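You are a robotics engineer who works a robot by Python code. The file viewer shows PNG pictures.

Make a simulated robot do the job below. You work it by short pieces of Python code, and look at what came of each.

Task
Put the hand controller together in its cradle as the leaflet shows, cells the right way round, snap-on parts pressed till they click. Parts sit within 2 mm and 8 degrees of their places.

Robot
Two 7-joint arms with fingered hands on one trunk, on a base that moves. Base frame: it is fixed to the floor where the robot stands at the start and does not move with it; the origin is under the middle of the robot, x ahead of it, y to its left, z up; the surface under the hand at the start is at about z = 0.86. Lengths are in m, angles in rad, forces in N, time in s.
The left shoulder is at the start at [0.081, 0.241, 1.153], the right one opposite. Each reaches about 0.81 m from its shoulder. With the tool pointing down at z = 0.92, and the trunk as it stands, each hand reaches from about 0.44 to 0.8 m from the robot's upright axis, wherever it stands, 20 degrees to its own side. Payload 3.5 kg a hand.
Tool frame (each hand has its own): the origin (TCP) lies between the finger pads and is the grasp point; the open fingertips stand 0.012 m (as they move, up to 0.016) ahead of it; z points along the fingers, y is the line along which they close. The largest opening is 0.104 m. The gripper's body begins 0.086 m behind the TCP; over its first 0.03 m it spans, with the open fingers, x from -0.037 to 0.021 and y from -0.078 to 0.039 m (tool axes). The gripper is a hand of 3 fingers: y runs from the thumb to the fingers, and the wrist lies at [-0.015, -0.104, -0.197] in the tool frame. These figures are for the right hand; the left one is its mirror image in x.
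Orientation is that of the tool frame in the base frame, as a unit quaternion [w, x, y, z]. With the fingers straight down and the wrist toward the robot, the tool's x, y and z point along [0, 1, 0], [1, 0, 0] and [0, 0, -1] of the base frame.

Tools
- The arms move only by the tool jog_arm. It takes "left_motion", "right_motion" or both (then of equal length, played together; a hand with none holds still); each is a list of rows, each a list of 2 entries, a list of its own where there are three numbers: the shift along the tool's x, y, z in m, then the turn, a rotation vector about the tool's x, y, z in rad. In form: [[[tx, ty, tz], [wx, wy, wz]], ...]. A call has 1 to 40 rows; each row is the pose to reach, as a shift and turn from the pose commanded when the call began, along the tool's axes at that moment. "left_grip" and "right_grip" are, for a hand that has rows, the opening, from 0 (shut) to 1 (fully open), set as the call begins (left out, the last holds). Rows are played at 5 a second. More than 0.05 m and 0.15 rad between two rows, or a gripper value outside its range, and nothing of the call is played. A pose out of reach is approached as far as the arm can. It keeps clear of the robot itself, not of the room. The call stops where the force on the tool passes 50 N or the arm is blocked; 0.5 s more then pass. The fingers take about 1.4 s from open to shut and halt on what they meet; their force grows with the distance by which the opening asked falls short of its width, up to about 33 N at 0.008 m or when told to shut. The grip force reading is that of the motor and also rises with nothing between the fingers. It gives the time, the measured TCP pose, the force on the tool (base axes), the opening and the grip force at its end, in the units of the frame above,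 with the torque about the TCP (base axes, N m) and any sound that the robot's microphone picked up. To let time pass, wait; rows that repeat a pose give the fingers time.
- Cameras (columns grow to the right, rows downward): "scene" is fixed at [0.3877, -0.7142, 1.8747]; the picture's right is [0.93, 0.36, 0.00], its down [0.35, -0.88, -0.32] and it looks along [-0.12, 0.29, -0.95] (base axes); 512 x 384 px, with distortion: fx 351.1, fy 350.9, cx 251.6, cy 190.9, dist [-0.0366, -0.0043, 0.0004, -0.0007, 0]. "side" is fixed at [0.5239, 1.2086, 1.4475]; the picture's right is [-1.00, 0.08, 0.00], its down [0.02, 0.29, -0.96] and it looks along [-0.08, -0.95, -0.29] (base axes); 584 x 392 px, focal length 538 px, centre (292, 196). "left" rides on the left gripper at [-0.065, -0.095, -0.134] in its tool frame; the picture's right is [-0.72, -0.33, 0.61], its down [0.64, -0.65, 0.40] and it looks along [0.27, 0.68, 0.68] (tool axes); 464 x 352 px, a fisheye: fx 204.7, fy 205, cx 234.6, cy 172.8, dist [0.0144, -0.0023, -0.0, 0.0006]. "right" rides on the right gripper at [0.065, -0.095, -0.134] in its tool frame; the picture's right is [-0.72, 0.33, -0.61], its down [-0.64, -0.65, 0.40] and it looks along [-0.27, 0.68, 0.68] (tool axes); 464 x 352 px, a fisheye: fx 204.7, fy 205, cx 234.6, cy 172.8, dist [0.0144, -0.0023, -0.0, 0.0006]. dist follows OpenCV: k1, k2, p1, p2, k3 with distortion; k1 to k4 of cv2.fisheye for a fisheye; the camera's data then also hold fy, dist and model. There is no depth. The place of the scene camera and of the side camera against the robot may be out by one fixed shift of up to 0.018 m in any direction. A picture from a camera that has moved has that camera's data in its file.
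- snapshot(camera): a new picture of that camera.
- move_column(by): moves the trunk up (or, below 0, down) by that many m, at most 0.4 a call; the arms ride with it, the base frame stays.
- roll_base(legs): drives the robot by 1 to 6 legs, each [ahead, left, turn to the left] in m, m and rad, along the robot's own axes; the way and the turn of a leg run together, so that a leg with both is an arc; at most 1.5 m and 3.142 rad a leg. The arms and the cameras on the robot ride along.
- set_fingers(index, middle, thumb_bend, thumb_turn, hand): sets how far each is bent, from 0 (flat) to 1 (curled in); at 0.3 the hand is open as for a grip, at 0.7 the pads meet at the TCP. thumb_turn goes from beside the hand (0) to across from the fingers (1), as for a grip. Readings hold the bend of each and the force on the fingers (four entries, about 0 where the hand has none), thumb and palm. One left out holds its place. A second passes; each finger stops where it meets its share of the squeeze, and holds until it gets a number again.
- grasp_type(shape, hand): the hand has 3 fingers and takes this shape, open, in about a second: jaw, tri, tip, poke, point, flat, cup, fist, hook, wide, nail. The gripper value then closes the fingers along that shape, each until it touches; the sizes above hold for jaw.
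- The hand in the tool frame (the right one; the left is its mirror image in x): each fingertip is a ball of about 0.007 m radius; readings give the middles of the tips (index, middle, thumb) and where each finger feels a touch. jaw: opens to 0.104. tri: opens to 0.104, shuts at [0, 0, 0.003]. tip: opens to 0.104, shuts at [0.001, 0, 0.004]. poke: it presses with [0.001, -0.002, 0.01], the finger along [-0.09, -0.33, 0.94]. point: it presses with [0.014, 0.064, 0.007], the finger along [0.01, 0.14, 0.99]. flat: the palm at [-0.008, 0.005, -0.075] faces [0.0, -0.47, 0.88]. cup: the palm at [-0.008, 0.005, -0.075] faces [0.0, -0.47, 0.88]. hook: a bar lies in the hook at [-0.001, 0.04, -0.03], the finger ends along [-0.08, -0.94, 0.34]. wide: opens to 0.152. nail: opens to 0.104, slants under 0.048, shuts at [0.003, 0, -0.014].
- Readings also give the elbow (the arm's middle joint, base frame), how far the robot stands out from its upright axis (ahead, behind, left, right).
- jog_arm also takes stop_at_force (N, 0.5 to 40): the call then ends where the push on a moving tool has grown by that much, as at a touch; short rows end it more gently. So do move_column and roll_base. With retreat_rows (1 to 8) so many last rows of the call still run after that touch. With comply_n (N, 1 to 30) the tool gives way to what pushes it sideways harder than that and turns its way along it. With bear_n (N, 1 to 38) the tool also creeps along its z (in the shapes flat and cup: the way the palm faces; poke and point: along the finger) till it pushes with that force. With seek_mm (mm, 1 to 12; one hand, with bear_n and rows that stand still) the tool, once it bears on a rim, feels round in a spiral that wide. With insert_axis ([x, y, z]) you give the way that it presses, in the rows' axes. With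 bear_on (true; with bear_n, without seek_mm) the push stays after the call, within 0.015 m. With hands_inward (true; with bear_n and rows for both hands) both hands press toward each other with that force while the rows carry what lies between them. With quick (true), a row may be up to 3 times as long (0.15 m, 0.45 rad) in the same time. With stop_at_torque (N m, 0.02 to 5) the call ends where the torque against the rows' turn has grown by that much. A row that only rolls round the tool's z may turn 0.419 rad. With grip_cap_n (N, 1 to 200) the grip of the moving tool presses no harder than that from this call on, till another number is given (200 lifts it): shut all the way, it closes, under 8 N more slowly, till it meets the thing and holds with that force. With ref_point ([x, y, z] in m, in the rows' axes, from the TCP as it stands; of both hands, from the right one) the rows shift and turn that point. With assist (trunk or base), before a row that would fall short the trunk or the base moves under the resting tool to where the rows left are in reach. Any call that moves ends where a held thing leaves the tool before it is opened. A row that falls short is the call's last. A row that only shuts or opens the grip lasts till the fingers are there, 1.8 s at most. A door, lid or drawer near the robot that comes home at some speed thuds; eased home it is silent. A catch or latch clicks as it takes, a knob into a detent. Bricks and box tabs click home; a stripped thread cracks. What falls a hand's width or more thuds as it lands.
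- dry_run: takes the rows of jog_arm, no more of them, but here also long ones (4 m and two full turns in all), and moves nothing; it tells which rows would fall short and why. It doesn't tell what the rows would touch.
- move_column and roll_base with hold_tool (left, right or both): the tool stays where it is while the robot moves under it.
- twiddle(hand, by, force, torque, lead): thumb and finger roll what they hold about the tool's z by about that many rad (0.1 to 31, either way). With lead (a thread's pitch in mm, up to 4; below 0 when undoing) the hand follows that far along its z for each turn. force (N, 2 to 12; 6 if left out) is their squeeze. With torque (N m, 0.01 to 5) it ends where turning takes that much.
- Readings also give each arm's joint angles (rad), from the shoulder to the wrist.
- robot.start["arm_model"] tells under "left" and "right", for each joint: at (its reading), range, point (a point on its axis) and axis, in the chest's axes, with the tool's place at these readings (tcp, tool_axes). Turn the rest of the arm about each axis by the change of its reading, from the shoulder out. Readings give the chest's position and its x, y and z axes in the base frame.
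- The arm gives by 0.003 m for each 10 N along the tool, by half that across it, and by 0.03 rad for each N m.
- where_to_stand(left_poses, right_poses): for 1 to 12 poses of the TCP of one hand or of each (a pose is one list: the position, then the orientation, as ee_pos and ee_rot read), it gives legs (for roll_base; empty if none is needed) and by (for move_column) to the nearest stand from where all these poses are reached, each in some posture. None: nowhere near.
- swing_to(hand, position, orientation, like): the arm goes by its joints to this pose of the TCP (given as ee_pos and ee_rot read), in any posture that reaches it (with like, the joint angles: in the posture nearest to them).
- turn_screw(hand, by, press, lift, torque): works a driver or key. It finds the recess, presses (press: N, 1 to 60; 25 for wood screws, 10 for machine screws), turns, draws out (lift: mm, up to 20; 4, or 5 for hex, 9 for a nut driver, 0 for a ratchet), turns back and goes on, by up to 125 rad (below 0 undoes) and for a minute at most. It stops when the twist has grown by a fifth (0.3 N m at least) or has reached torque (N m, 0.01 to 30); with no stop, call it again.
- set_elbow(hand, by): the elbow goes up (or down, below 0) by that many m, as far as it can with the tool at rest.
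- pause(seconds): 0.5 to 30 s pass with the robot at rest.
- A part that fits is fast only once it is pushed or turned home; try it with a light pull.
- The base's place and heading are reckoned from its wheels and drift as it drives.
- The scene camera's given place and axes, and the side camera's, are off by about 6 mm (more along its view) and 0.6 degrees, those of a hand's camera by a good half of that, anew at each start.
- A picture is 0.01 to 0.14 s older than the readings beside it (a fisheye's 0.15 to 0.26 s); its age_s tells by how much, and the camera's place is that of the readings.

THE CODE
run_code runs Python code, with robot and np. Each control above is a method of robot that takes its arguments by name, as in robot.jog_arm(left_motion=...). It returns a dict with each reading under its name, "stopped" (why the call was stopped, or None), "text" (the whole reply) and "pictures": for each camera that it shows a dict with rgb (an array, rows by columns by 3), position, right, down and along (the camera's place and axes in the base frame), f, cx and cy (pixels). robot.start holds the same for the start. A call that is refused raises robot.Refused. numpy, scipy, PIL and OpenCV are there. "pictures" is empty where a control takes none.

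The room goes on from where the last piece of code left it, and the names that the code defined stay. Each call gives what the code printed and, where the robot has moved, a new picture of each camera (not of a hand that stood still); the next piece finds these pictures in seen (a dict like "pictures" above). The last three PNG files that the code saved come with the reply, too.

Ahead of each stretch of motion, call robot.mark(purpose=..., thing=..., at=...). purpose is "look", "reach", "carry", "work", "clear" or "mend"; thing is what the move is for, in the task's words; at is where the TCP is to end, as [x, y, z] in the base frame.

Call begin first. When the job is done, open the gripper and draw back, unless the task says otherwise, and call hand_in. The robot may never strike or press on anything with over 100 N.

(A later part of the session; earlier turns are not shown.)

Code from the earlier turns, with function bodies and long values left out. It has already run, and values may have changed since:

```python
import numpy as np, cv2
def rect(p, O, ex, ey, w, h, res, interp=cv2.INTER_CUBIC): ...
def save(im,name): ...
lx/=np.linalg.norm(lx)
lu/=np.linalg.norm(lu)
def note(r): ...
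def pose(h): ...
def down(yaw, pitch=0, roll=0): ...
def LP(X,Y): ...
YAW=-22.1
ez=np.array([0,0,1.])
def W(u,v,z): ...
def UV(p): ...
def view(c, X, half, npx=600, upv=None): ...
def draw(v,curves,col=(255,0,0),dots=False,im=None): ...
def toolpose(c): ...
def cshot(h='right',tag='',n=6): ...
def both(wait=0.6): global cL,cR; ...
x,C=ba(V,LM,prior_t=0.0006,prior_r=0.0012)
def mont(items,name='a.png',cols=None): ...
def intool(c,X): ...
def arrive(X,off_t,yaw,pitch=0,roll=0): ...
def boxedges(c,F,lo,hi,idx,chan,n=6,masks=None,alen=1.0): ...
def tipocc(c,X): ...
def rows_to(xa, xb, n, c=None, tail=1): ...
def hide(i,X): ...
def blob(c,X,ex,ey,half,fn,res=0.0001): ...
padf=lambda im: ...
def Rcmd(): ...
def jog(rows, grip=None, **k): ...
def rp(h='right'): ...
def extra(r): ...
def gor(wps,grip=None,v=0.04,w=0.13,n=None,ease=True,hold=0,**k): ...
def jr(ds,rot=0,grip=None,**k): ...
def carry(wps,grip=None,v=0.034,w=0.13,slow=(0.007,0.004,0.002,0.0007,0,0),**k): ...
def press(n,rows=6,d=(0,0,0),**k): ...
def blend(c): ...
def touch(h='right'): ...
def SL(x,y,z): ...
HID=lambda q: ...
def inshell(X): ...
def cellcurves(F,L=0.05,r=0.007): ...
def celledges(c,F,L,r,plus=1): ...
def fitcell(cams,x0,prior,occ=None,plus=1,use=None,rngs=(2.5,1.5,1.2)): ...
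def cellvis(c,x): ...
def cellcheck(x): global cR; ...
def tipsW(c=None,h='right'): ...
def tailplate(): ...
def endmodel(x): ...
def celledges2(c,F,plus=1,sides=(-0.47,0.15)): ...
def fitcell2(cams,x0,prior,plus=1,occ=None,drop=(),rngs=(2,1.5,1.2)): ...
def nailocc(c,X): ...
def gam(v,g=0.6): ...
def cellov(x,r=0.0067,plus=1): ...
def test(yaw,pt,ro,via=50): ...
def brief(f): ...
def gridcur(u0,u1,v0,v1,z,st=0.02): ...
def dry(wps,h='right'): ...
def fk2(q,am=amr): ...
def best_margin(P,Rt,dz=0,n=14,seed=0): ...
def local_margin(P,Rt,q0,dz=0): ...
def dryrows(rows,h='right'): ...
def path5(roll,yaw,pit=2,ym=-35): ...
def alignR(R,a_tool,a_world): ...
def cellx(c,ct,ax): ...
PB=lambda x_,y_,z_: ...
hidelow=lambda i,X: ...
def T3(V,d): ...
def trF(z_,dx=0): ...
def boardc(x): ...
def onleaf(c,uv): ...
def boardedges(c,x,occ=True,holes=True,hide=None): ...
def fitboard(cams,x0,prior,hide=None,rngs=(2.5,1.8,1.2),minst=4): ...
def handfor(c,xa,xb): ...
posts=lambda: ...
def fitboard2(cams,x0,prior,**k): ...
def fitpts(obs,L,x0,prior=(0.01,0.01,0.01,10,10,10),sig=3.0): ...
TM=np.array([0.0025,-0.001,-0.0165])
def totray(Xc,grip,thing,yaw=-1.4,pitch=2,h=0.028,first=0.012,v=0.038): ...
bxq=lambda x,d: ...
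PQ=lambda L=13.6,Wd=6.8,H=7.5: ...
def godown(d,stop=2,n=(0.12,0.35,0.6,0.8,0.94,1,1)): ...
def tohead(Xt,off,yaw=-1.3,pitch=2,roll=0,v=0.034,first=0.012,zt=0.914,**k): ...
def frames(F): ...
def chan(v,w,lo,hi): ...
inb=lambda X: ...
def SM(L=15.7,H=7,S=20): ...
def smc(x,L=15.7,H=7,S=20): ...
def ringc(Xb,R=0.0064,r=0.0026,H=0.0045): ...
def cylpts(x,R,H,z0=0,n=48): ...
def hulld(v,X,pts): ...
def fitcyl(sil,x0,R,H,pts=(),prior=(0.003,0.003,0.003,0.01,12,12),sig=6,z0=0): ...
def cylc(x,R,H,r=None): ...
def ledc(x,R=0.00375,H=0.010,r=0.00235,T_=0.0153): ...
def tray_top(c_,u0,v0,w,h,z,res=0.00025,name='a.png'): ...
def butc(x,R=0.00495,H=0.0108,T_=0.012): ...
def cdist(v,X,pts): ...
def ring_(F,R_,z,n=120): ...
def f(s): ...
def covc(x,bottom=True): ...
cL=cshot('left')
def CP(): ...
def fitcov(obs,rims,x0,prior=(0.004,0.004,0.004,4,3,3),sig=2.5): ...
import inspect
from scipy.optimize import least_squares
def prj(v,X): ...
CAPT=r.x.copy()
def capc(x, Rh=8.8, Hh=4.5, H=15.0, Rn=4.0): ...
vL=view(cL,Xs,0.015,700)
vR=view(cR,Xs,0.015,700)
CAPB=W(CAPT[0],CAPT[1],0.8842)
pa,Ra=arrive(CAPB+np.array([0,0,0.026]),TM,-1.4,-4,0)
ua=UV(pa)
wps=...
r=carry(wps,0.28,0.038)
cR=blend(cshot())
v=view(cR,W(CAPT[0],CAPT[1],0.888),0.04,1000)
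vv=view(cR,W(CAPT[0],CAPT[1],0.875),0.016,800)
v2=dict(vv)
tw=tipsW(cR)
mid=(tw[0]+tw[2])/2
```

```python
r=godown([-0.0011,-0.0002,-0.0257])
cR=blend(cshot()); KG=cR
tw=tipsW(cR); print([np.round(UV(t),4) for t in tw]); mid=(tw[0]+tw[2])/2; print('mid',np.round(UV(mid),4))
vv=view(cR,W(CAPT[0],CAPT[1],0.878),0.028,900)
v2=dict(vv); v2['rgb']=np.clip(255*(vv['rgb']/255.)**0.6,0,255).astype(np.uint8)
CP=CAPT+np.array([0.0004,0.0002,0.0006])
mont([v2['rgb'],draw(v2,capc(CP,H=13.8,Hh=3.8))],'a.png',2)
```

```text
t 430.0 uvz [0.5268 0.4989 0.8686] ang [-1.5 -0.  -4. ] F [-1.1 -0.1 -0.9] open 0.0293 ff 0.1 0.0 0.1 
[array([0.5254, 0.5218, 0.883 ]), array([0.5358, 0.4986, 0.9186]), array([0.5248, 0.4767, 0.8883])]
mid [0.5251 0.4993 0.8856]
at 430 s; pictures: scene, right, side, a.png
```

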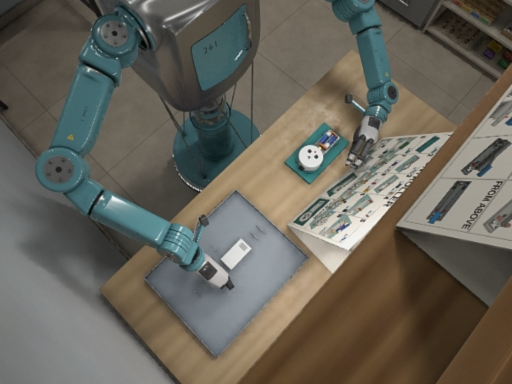

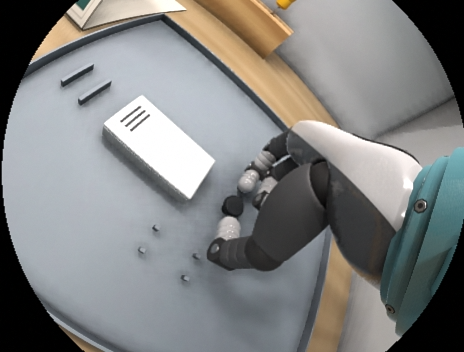

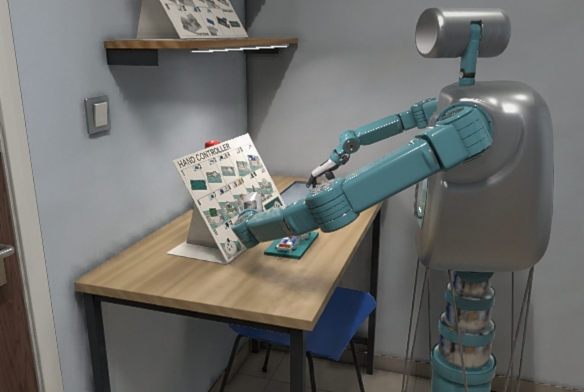

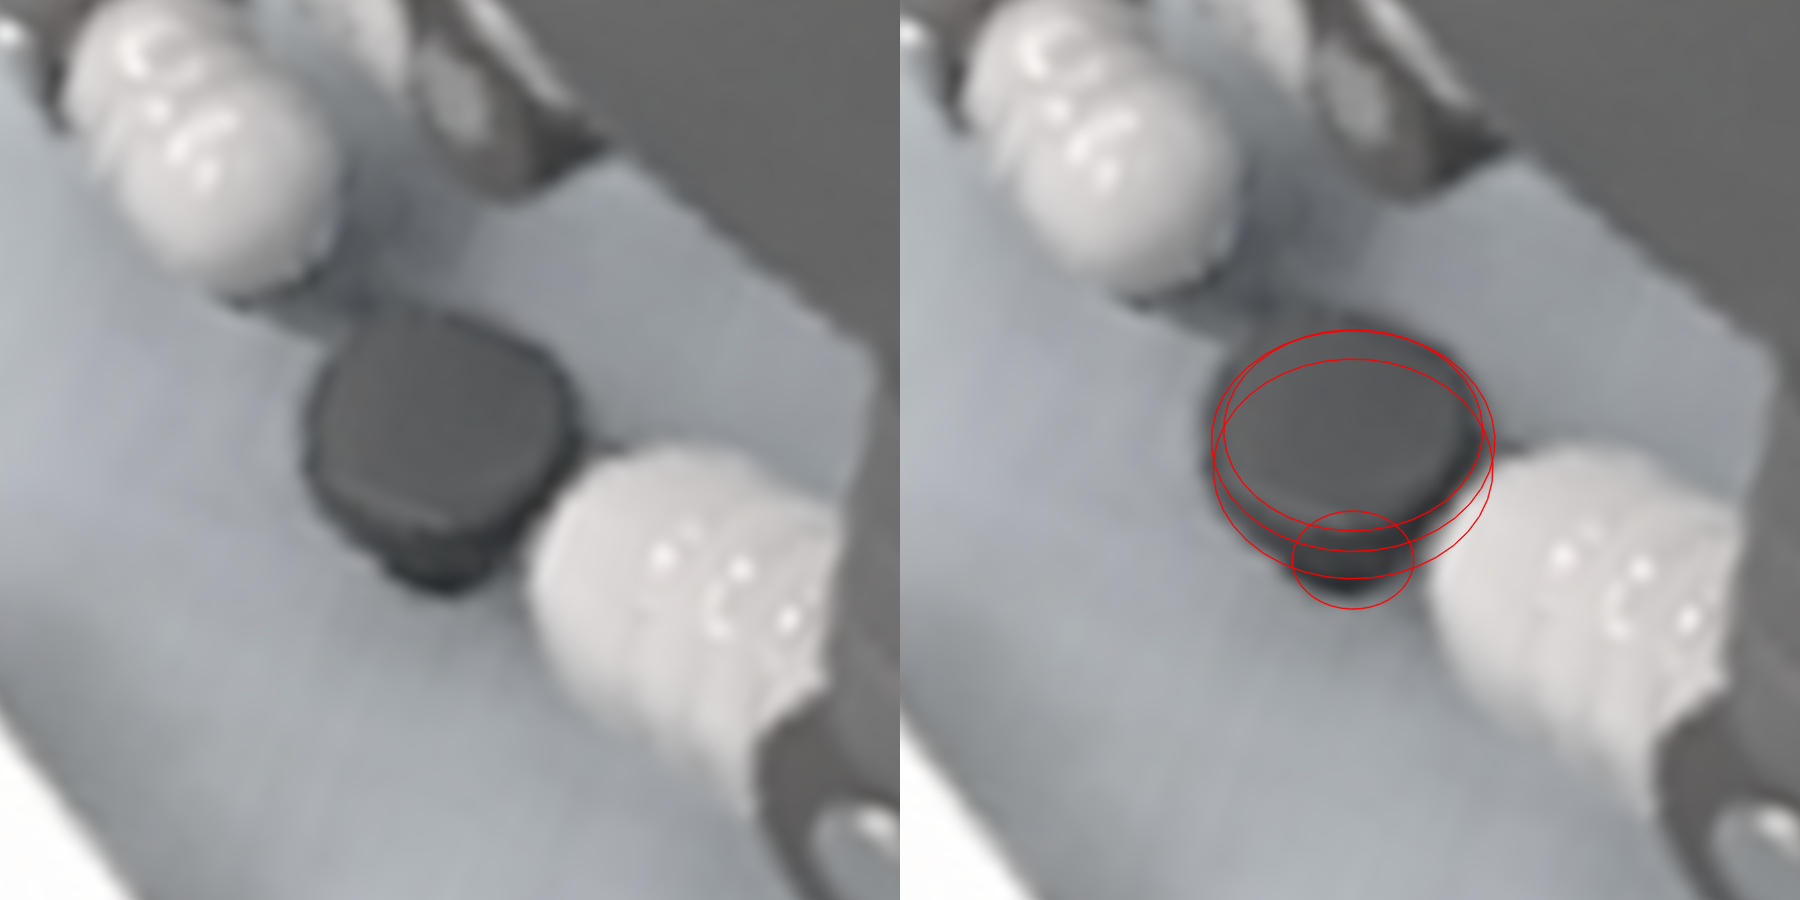

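```python
r=jr([(0.0008,0.0005,-0.0002)]*3,grip=0.0,grip_cap_n=7)
touch()
cR=blend(cshot()); KG2=cR
tw=tipsW(cR); print([np.round(UV(t),4) for t in tw]); mid=(tw[0]+tw[2])/2; print('mid',np.round(UV(mid),4))
vv=view(cR,W(CAPT[0],CAPT[1],0.878),0.028,900)
v2=dict(vv); v2['rgb']=np.clip(255*(vv['rgb']/255.)**0.6,0,255).astype(np.uint8)
mont([v2['rgb'],draw(v2,capc(CP,H=13.8,Hh=3.8))],'a.png',2)
```

```text
t 431.9 uvz [0.5285 0.4982 0.8679] ang [-1.5 -0.  -4. ] F [0.5 0.7 2.1] open 0.0112 ff 4.6 0.0 4.4 
   touch [[0.0027, 0.0075, -0.0079], None, [0.0029, -0.0094, -0.0074]] tips [0.0025, 0.0125, -0.0124] [0.0026, -0.0158, -0.0151] 
[array([0.5263, 0.5119, 0.8821]), array([0.5374, 0.4987, 0.9249]), array([0.5254, 0.4839, 0.8868])]
mid [0.5258 0.4979 0.8844]
at 432 s; pictures: scene, right, side, a.png
```

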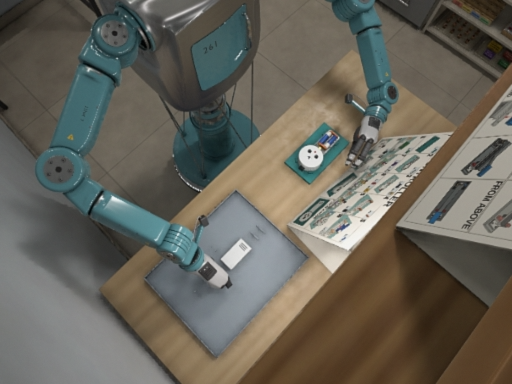

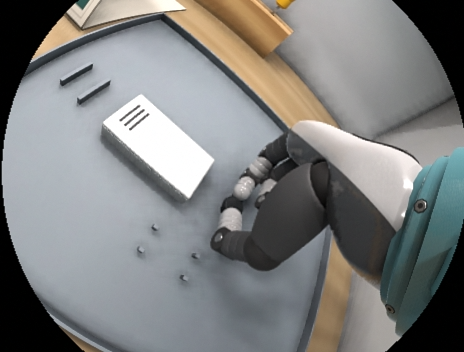

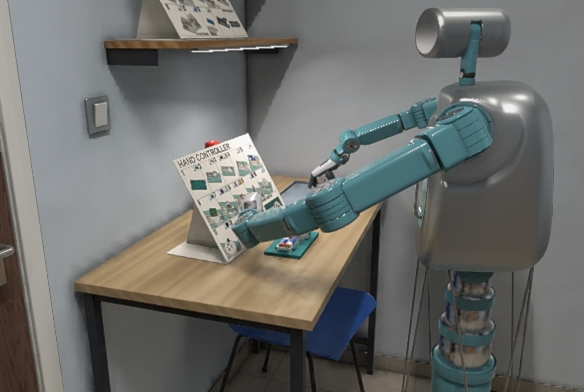

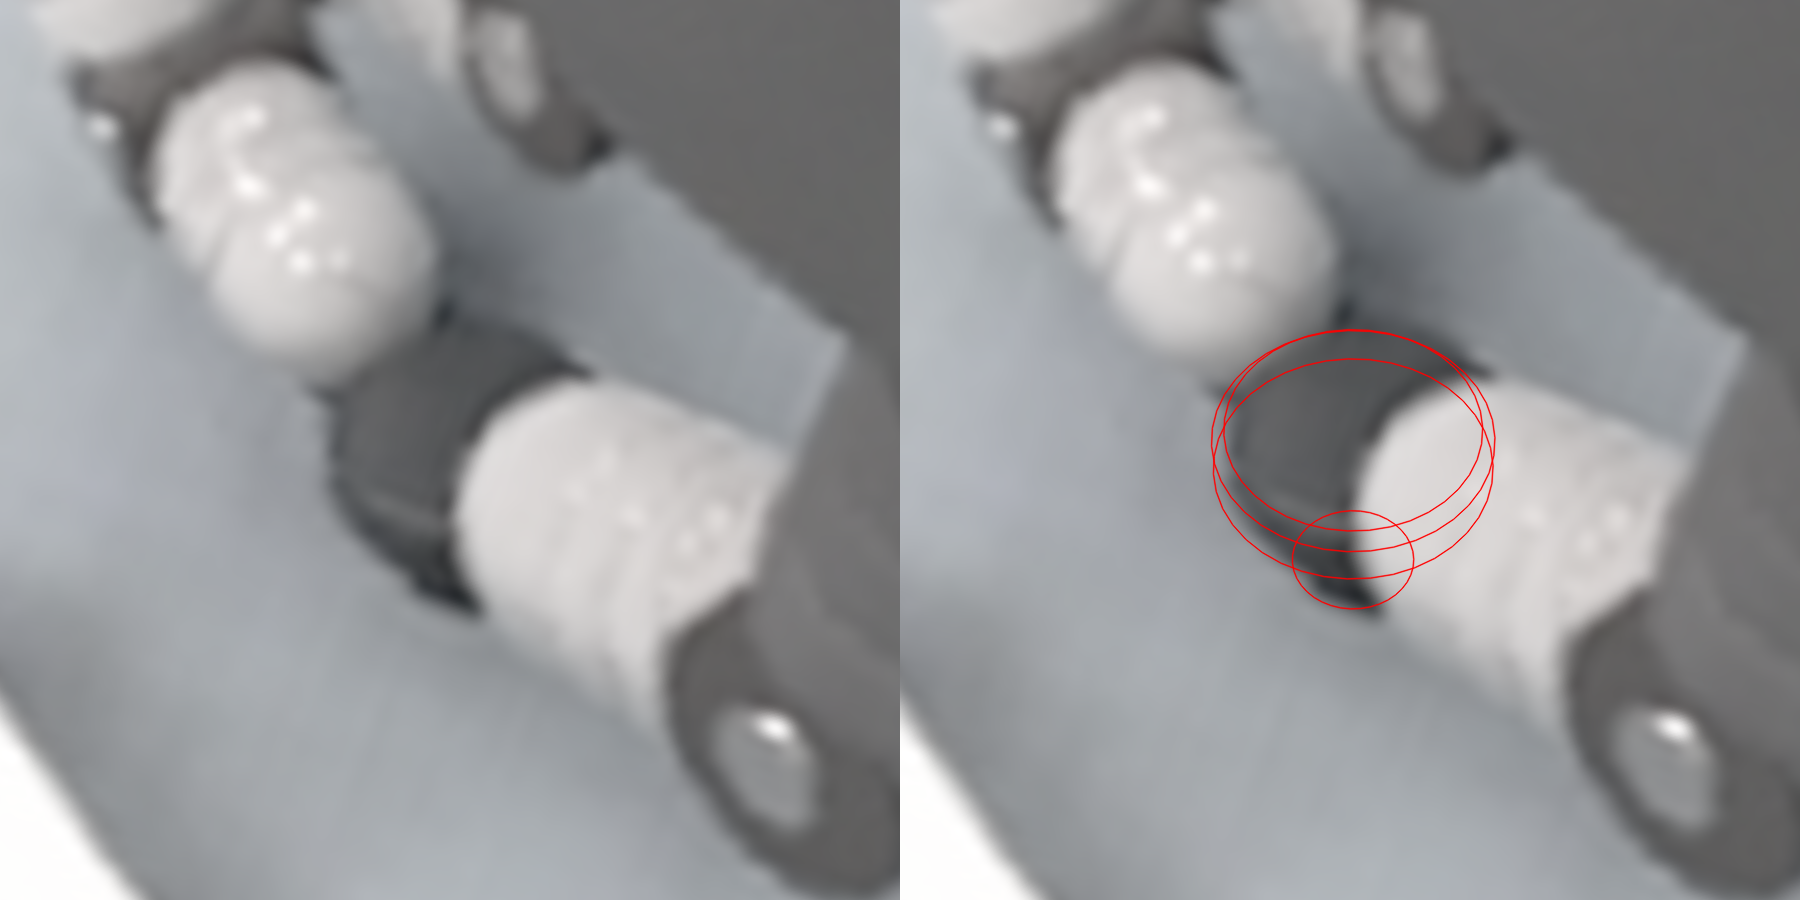

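```python
CAP0=intool(KG2,W(0.5262,0.4982,0.8800)); print('cap top in tool',np.round(CAP0,4))
robot.mark(purpose='carry',thing='stick cap',at=[float(a) for a in W(0.106,0.470,0.905)])
r=jr([(0,0,0.004),(0,0,0.011),(0,0,0.019)])
touch()
cR=blend(cshot()); KL=cR
p,R=toolpose(cR)
pg,Rg=toolpose(KG2)
def tv(c,Xt,half=0.024,n=900):
    p,R=toolpose(c); R=np.array(R)
    v=view(c,p+R@np.array(Xt),half,n); return v
print(type(R),np.shape(R))
a=tv(KG2,[0.003,-0.001,-0.005]); b=tv(KL,[0.003,-0.001,-0.005])
mont([np.clip(255*(x['rgb']/255.)**0.6,0,255) for x in (a,b)],'a.png',2)
```

```text
cap top in tool [ 0.0022 -0.0011 -0.0114]
t 432.9 uvz [0.5285 0.4982 0.8874] ang [-1.5 -0.  -4. ] F [ 1.4 -0.1  0. ] open 0.0112 ff 4.1 0.0 4.2 
   touch [[0.0018, 0.0061, -0.0084], None, [0.0019, -0.0101, -0.0079]] tips [0.0025, 0.0125, -0.0124] [0.0026, -0.0158, -0.0151] 
<class 'numpy.ndarray'> (3, 3)
at 433 s; pictures: scene, right, side, a.png
```

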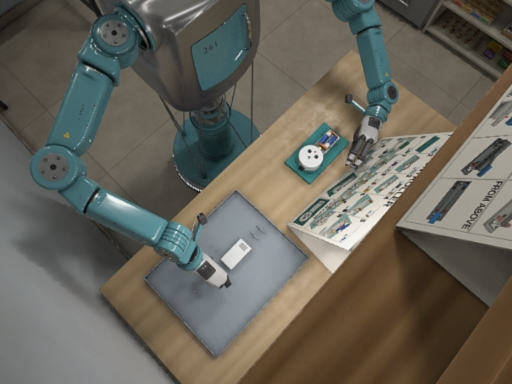

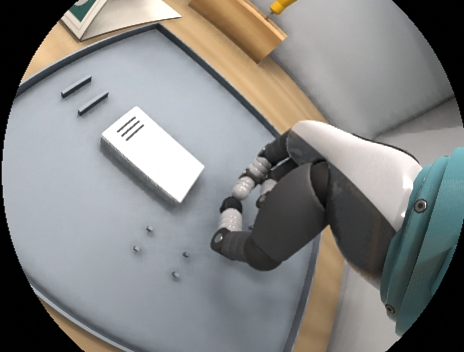

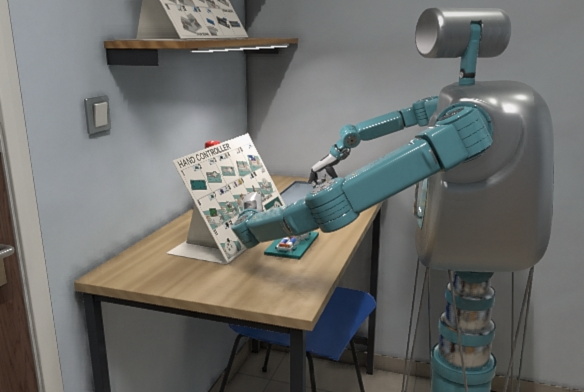

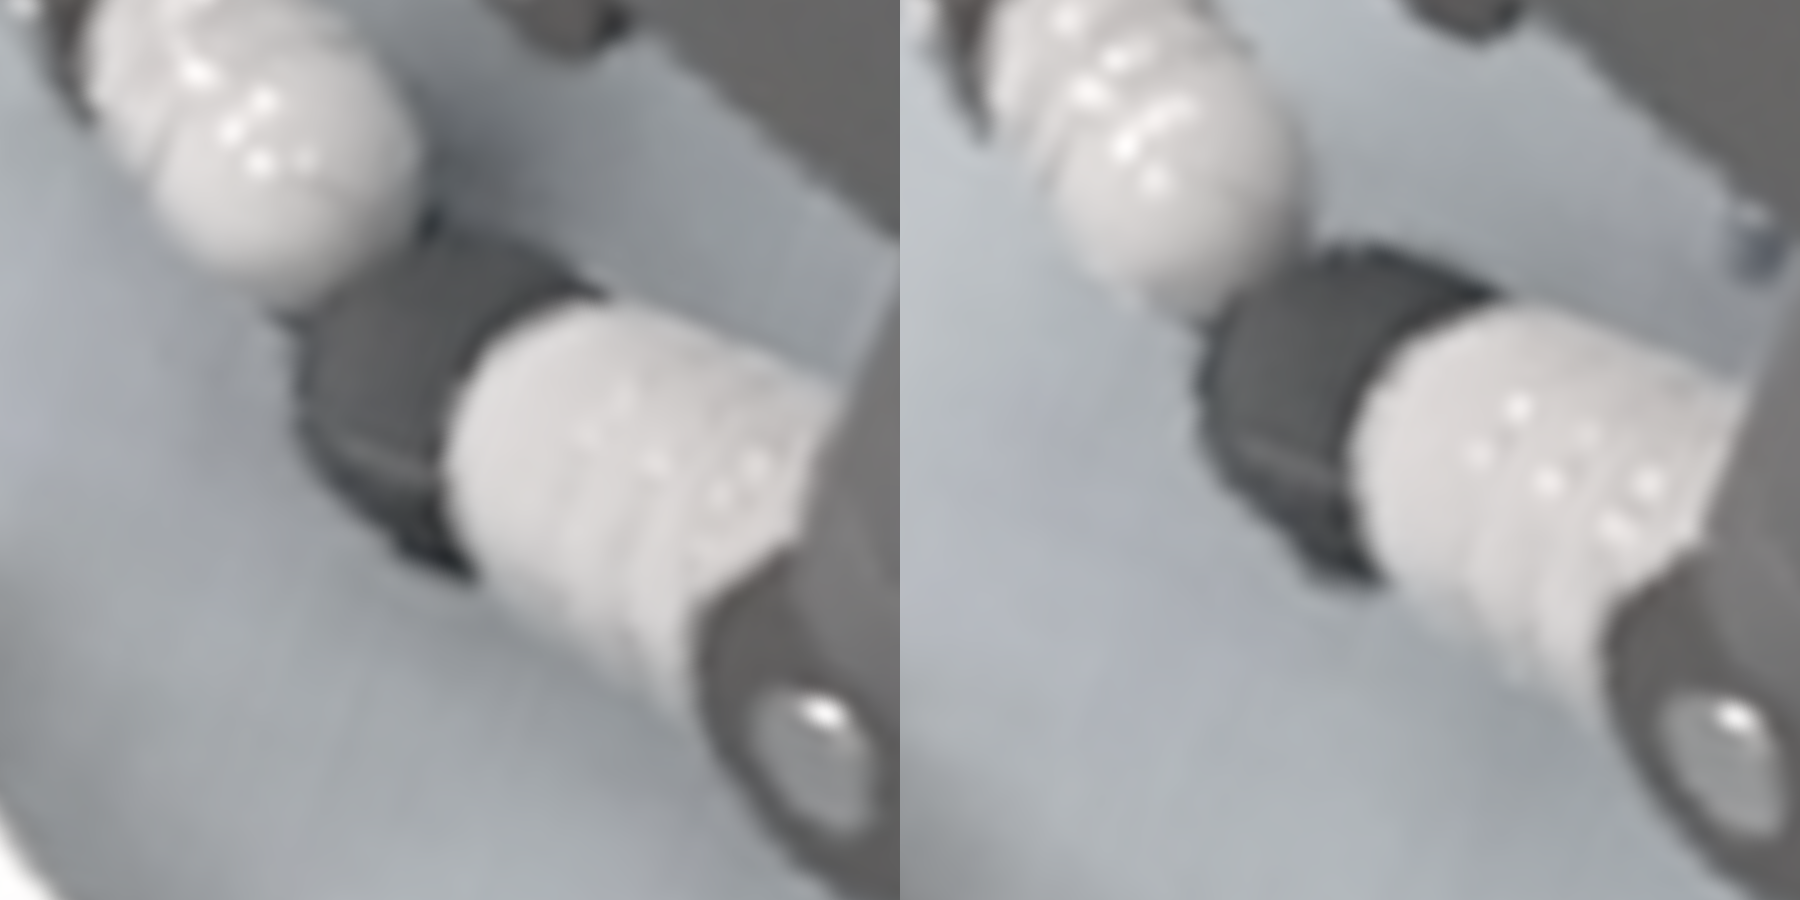

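```python
CAPBt=intool(KG2,W(0.5262,0.4982,0.8662)); print(np.round(CAPBt,4))
pa,Ra=arrive(W(0.103,0.4702,0.9195),CAPBt,-1.4,-4,0)
ua=UV(pa); print(np.round(ua,4))
wps=[(W(0.515,0.496,0.905),Ra),(W(0.42,0.486,0.918),Ra),(W(0.28,0.474,0.928),Ra),(W(ua[0]+0.03,ua[1],0.932),Ra),(pa,Ra)]
r=carry(wps,None,0.034)
touch()
both(0)
Xs=W(0.1035,0.4705,0.92)
vL=view(cL,Xs,0.025,900); vR=view(cR,Xs,0.025,900)
G=lambda v,g=0.7:np.clip(255*(v['rgb']/255.)**g,0,255).astype(np.uint8)
mont([G(vL),G(vR)],'a.png',2)
```

```text
[ 0.0022 -0.0001  0.0024]
[0.1052 0.4704 0.9219]
t 437.2 uvz [0.1047 0.4705 0.9208] ang [-1.5 -0.  -4. ] F [ 0.5 -0.1 -0.2] open 0.0106 ff 4.0 0.0 4.3 
   touch [[0.0015, 0.0063, -0.0081], None, [0.002, -0.0098, -0.0081]] tips [0.0025, 0.0125, -0.0124] [0.0029, -0.0161, -0.0133] 
reg n 44 rms px 0.11 d [-0.4 -1.2  0.3 -1.5  1.   0.7] tcp [0.1051 0.4708 0.9209]
   reg ang [-1.5  -0.2  -4.04] cam [0.1058 0.4701 0.9209]
code291:10: RuntimeWarning: invalid value encountered in power
  G=lambda v,g=0.7:np.clip(255*(v['rgb']/255.)**g,0,255).astype(np.uint8)
code291:10: RuntimeWarning: invalid value encountered in cast
  G=lambda v,g=0.7:np.clip(255*(v['rgb']/255.)**g,0,255).astype(np.uint8)
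at 437 s; pictures: scene, right, side, a.png
```

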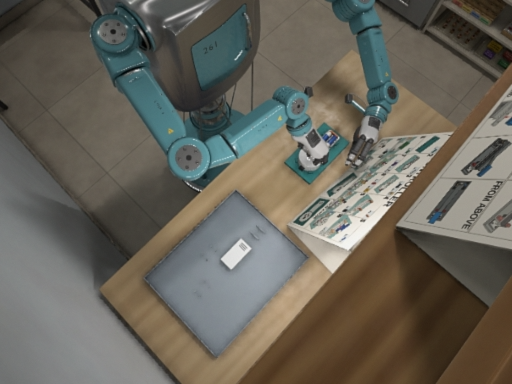

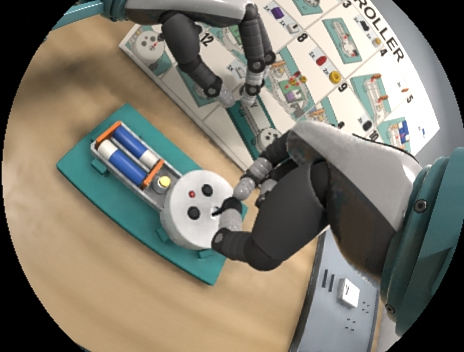

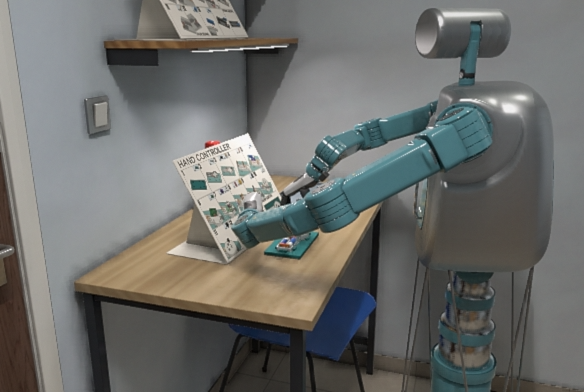

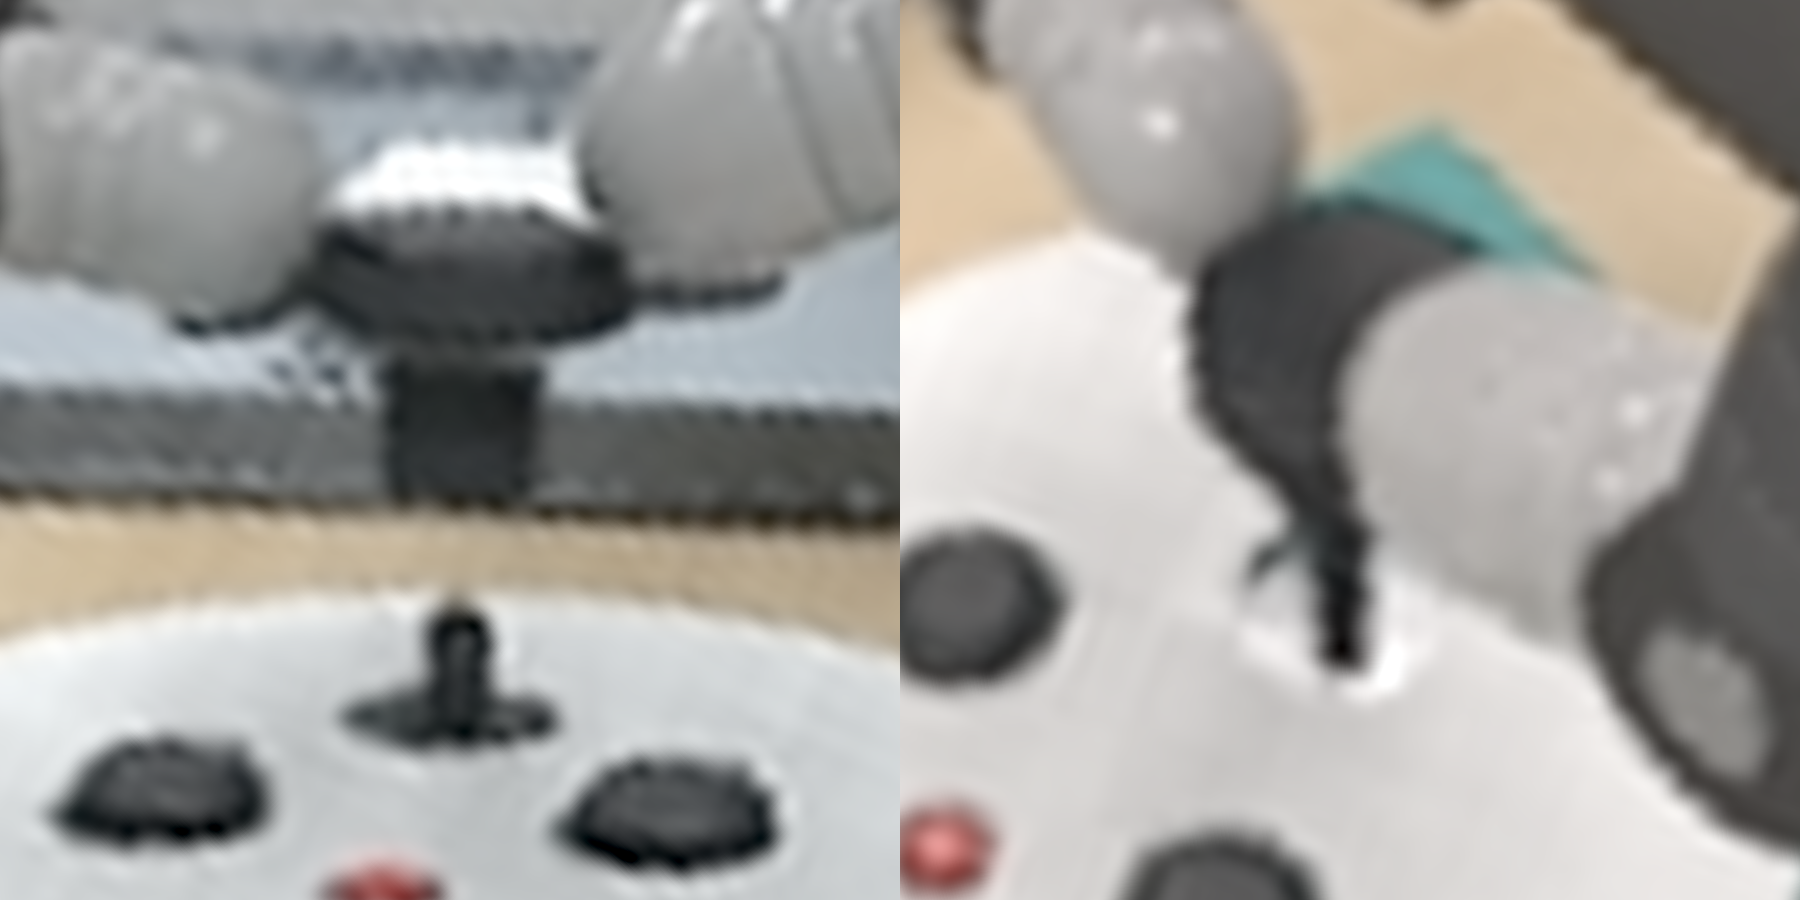

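```python
G=lambda v,g=0.7:np.clip(255*(np.clip(v['rgb'],0,255)/255.)**g,0,255).astype(np.uint8)
def GV(v,g=0.7):
    w=dict(v); w['rgb']=G(v,g); return w
def capm(xb,ry=0,rx=0,Rh=8.7,H=13.8,Hh=3.8,Rn=4.2):
    # xb: uvz of the foot centre; ry: lean of the top toward +u (deg); rx: lean of the top toward +v
    B=W(*xb); eu=W(1,0,0)-W(0,0,0); ev=W(0,1,0)-W(0,0,0)
    ax=ez+np.tan(np.radians(ry))*eu+np.tan(np.radians(rx))*ev; ax/=np.linalg.norm(ax)
    e1=np.cross(ev,ax); e1/=np.linalg.norm(e1); e2=np.cross(ax,e1)
    cs=[]
    for rr,h in [(Rn,0),(Rn,H-Hh),(Rh,H-Hh),(Rh,H-0.7)]:
        cs.append(np.array([B+ax*h/1000+rr/1000*(np.cos(a)*e1+np.sin(a)*e2) for a in np.linspace(0,2*np.pi,40)]))
    return cs
def stemm(x,R=1.85):
    return [np.array([W(x[0]+R/1000*np.cos(a),x[1]+R/1000*np.sin(a),z) for a in np.linspace(0,2*np.pi,20)]) for z in (x[2]-0.0005,0.904,0.9005)]+[np.array([W(x[0]+0.0063*np.cos(a),x[1]+0.0063*np.sin(a),0.9045) for a in np.linspace(0,2*np.pi,30)])]
p,R=toolpose(cR); xb=UV(p+R@CAPBt); print(np.round(xb,4))
Xs=W(0.1035,0.4705,0.918)
vL=view(cL,Xs,0.02,950); vR=view(cR,Xs,0.02,950)
xs=[0.103,0.4700,0.9112]
ims=[draw(v,stemm(xs),col=(0,255,0),im=draw(GV(v,0.55),capm(xb))) for v in (vL,vR)]
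mont([G(vL,0.55),G(vR,0.55)]+ims,'a.png',2)
```

```text
[0.1029 0.4706 0.9185]
at 437 s; pictures: a.png
```

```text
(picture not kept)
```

```python
def jr2(ds,**k):
    # ds: (du,dv,dz,pitchdeg,rolldeg) relative to the commanded pose
    p,R=pose('right'); R=np.array(R); rows=[]
    for d in ds:
        dw=W(d[0],d[1],d[2])-W(0,0,0)
        rows.append([[float(a) for a in R.T@dw],[float(-np.radians(d[3])) if len(d)>3 else 0.0,0.0,0.0]])
    return jog(rows,**k)
print(W(0,0,0),np.shape(pose('right')[1]))
robot.mark(purpose='carry',thing='stick cap',at=[float(a) for a in W(0.105,0.4705,0.905)])
r=jr2([(-0.0002,-0.0003,-0.002,-1),(-0.0003,-0.0003,-0.0045,-2),(-0.0003,-0.0003,-0.007,-2),(-0.0003,-0.0003,-0.009,-2),(-0.0003,-0.0003,-0.011,-2),(-0.0003,-0.0003,-0.013,-2),(-0.0003,-0.0003,-0.015,-2),(-0.0003,-0.0003,-0.017,-2),(-0.0003,-0.0003,-0.017,-2)],stop_at_force=2)
touch()
both(0)
Xs=W(0.1035,0.4705,0.912)
vL=view(cL,Xs,0.02,950); vR=view(cR,Xs,0.02,950)
mont([G(vL,0.6),G(vR,0.6)],'a.png',2)
```

```text
[0. 0. 0.] (3, 3)
   (chain reset)
t 439.2 uvz [0.1032 0.4699 0.9091] ang [-1.6 -0.2 -5.9] F [-0.   0.1  0.3] open 0.011 ff 5.5 0.0 5.6 STOP
   | stopped in row 7 (right hand): the force on the tool changed by as much as was asked; the commanded pose now lies on the row's line, as far along as t
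   touch [[0.0024, 0.0071, -0.0068], None, [0.0022, -0.0099, -0.008]] tips [0.0025, 0.0125, -0.0124] [0.0029, -0.0161, -0.0133] 
reg n 41 rms px 0.09 d [-0.1 -1.2  1.6 -2.2  0.8 -0.2] tcp [0.1042 0.4706 0.9088]
   reg ang [-1.43 -0.24 -5.8 ] cam [0.1042 0.4691 0.9097]
at 439 s; pictures: scene, right, side, a.png
```

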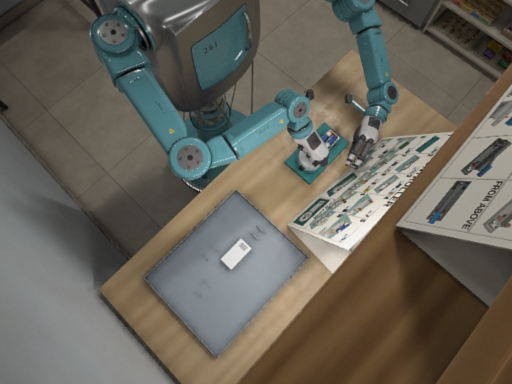

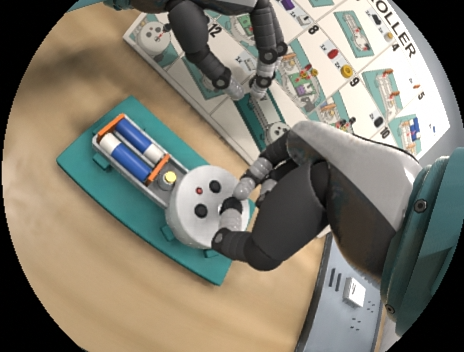

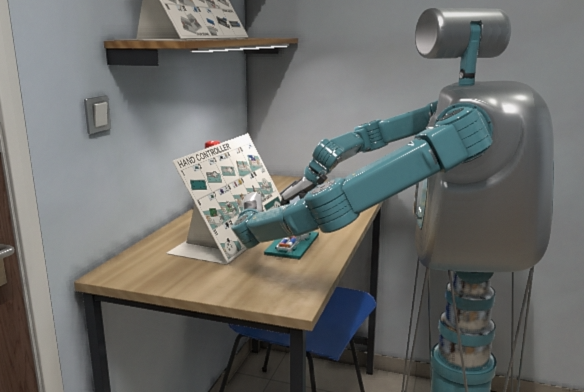

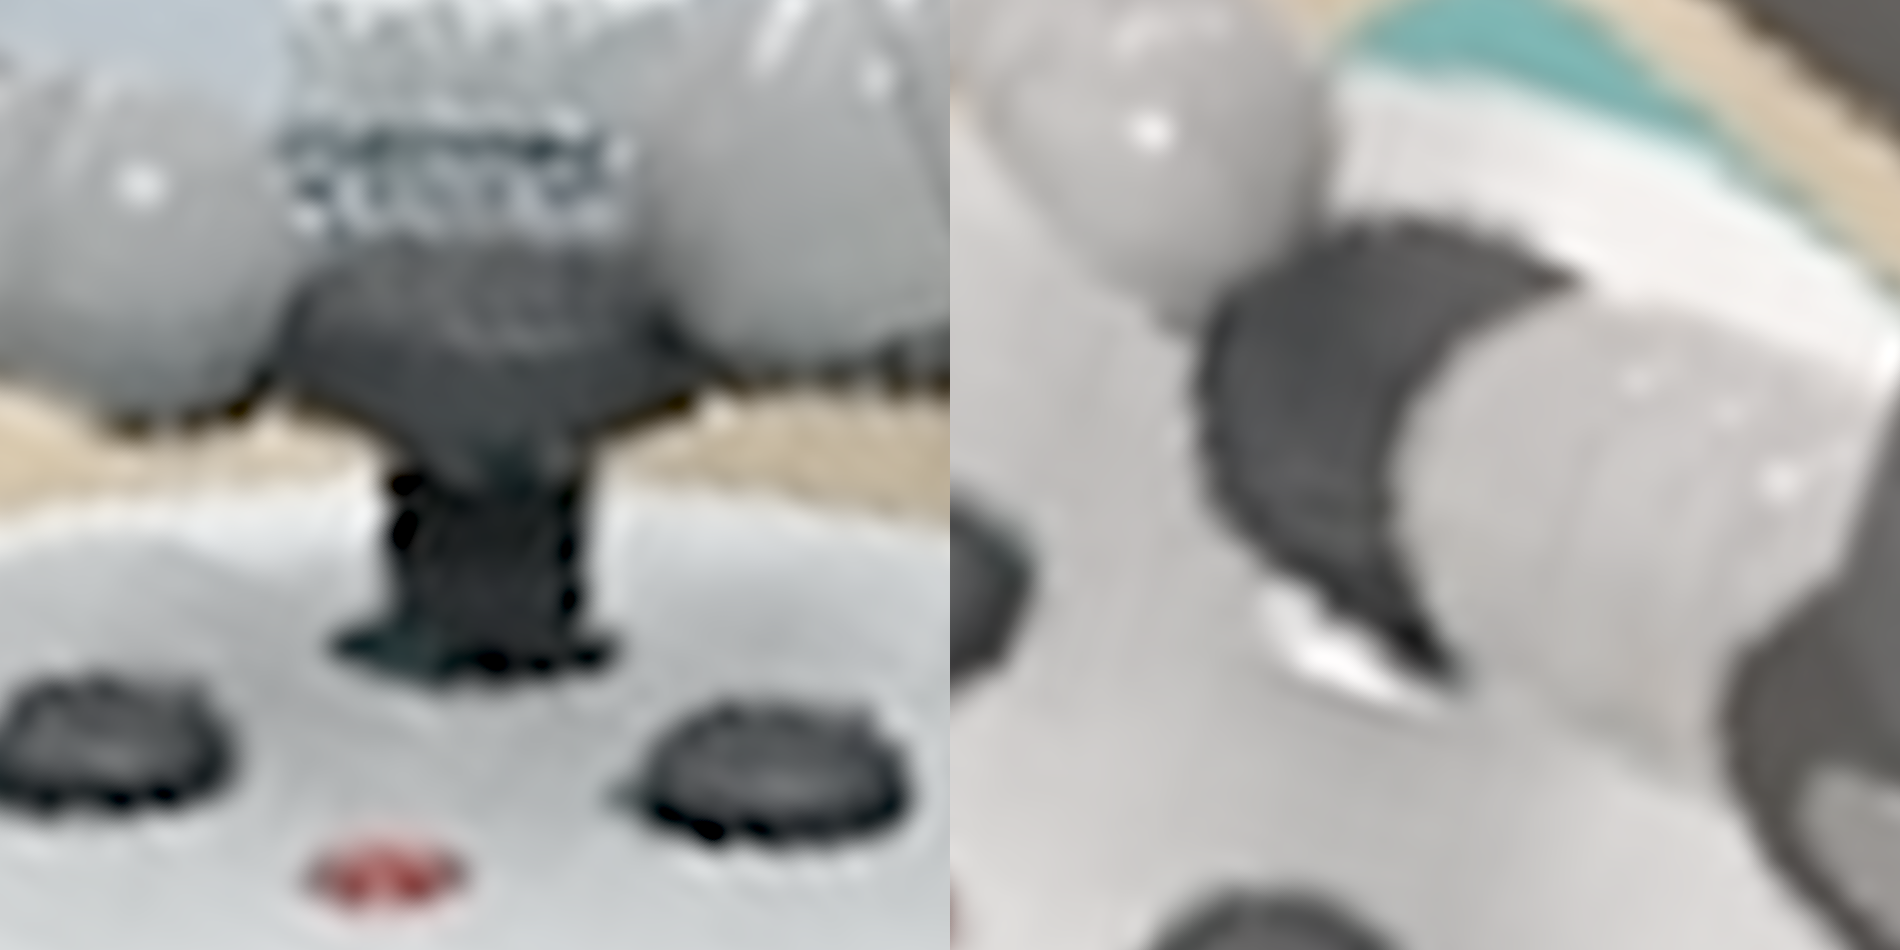

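```python
robot.mark(purpose='work',thing='stick cap',at=[float(a) for a in W(0.1045,0.4705,0.907)])
r=press(8,rows=8,grip_cap_n=12)
touch()
both(0)
vL=view(cL,Xs,0.02,950); vR=view(cR,Xs,0.02,950)
mont([G(vL,0.6),G(vR,0.6)],'a.png',2)
```

```text
t 440.9 uvz [0.1035 0.4703 0.9079] ang [-1.3 -0.2 -5.6] F [ 0.1 -1.5  8.1] open 0.0115 ff 13.6 0.0 15.9 
   touch [[0.0017, 0.0083, -0.0081], None, [0.0008, -0.0096, -0.0086]] tips [0.0023, 0.0129, -0.0129] [0.0019, -0.0153, -0.0147] 
reg n 42 rms px 0.09 d [-0.5 -0.3  0.4 -1.   0.6  0.9] tcp [0.1037 0.4708 0.9078]
   reg ang [-1.47 -0.35 -5.63] cam [0.104  0.4706 0.9083]
at 441 s; pictures: scene, side, a.png
```

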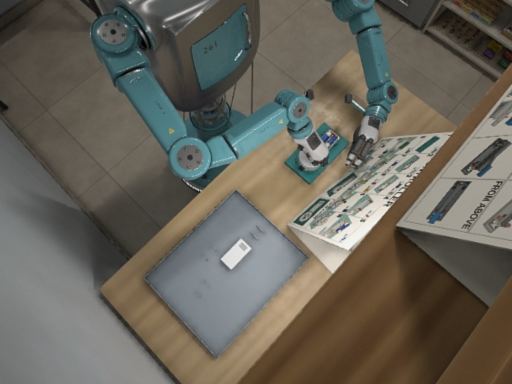

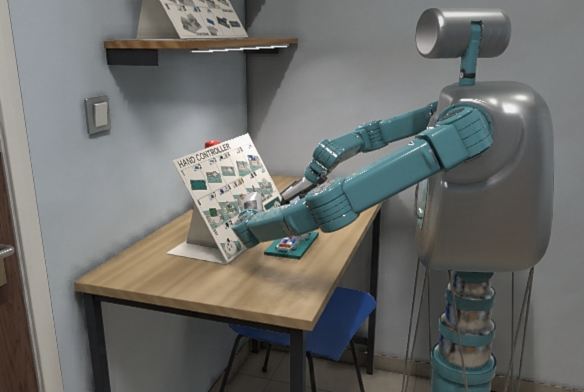

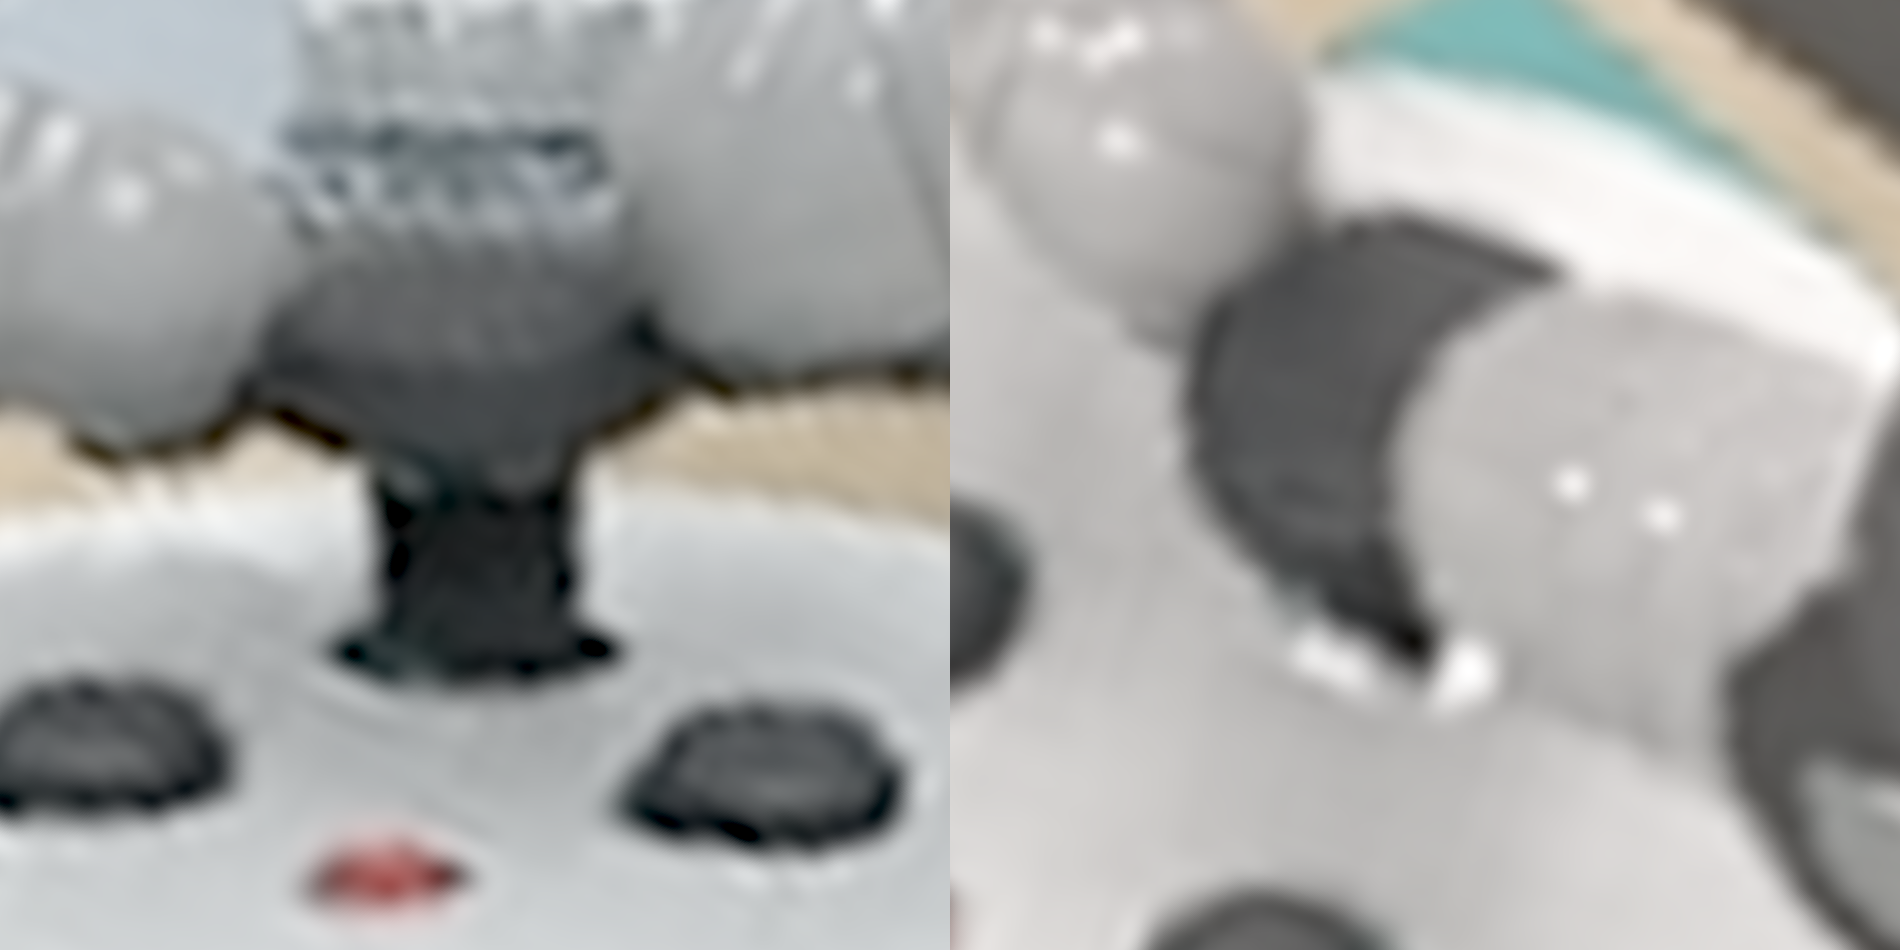

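```python
print(r['text'][:900])
im=rect(C['A'],LP(575,425),lx,-lu,0.44,0.32,0.00025)
print(np.shape(im))
save(np.clip(im,0,255).astype(np.uint8),'a.png')
```

```text
t: 440.9
left_ee_pos: [0.5065, -0.2594, 0.9424]
left_ee_rot: [0.433, 0.895, 0.03, -0.103]
left_wrist_force: [0.4, 0.0, 1.1]
left_mean force: [-0.22, 0.0, -0.25]
left_wrist_torque: [0.0, -0.02, 0.01]
left_opening: 0.0051
left_grasp_force: 0.0
left_shape: jaw
left_bend: [0.68, 0.69, 0.68, 1.0]
left_finger forces: [0.1, 0.1, 0.0, 0.1, 0.0, 0.0]
left_fingertips: [[-0.0056, 0.0102, 0.0036], [0.011, 0.0091, 0.0041], [-0.0004, -0.0104, 0.0031]]
left_joint angles: [1.152, 0.489, -1.515, 0.979, 0.152, 0.763, 1.19]
left_elbow: [0.3661, 0.1483, 1.0981]
right_ee_pos: [0.3968, -0.2728, 0.9079]
right_ee_rot: [-0.041, 0.835, 0.548, -0.026]
right_wrist_force: [-1.4, 0.5, 8.1]
right_mean force: [-1.43, -0.6, 7.17]
right_wrist_torque: [-0.05, -0.04, 0.0]
right_opening: 0.0115
right_grasp_force: 11.7
right_shape: nail
right_bend: [0.74, 1.0, 0.5, 1.0]
right_finger forces: [13.6, 0.0, 0.1, 0.0, 15.9, 0.0]
r
(1280, 1760, 3)
at 441 s; pictures: a.png
```

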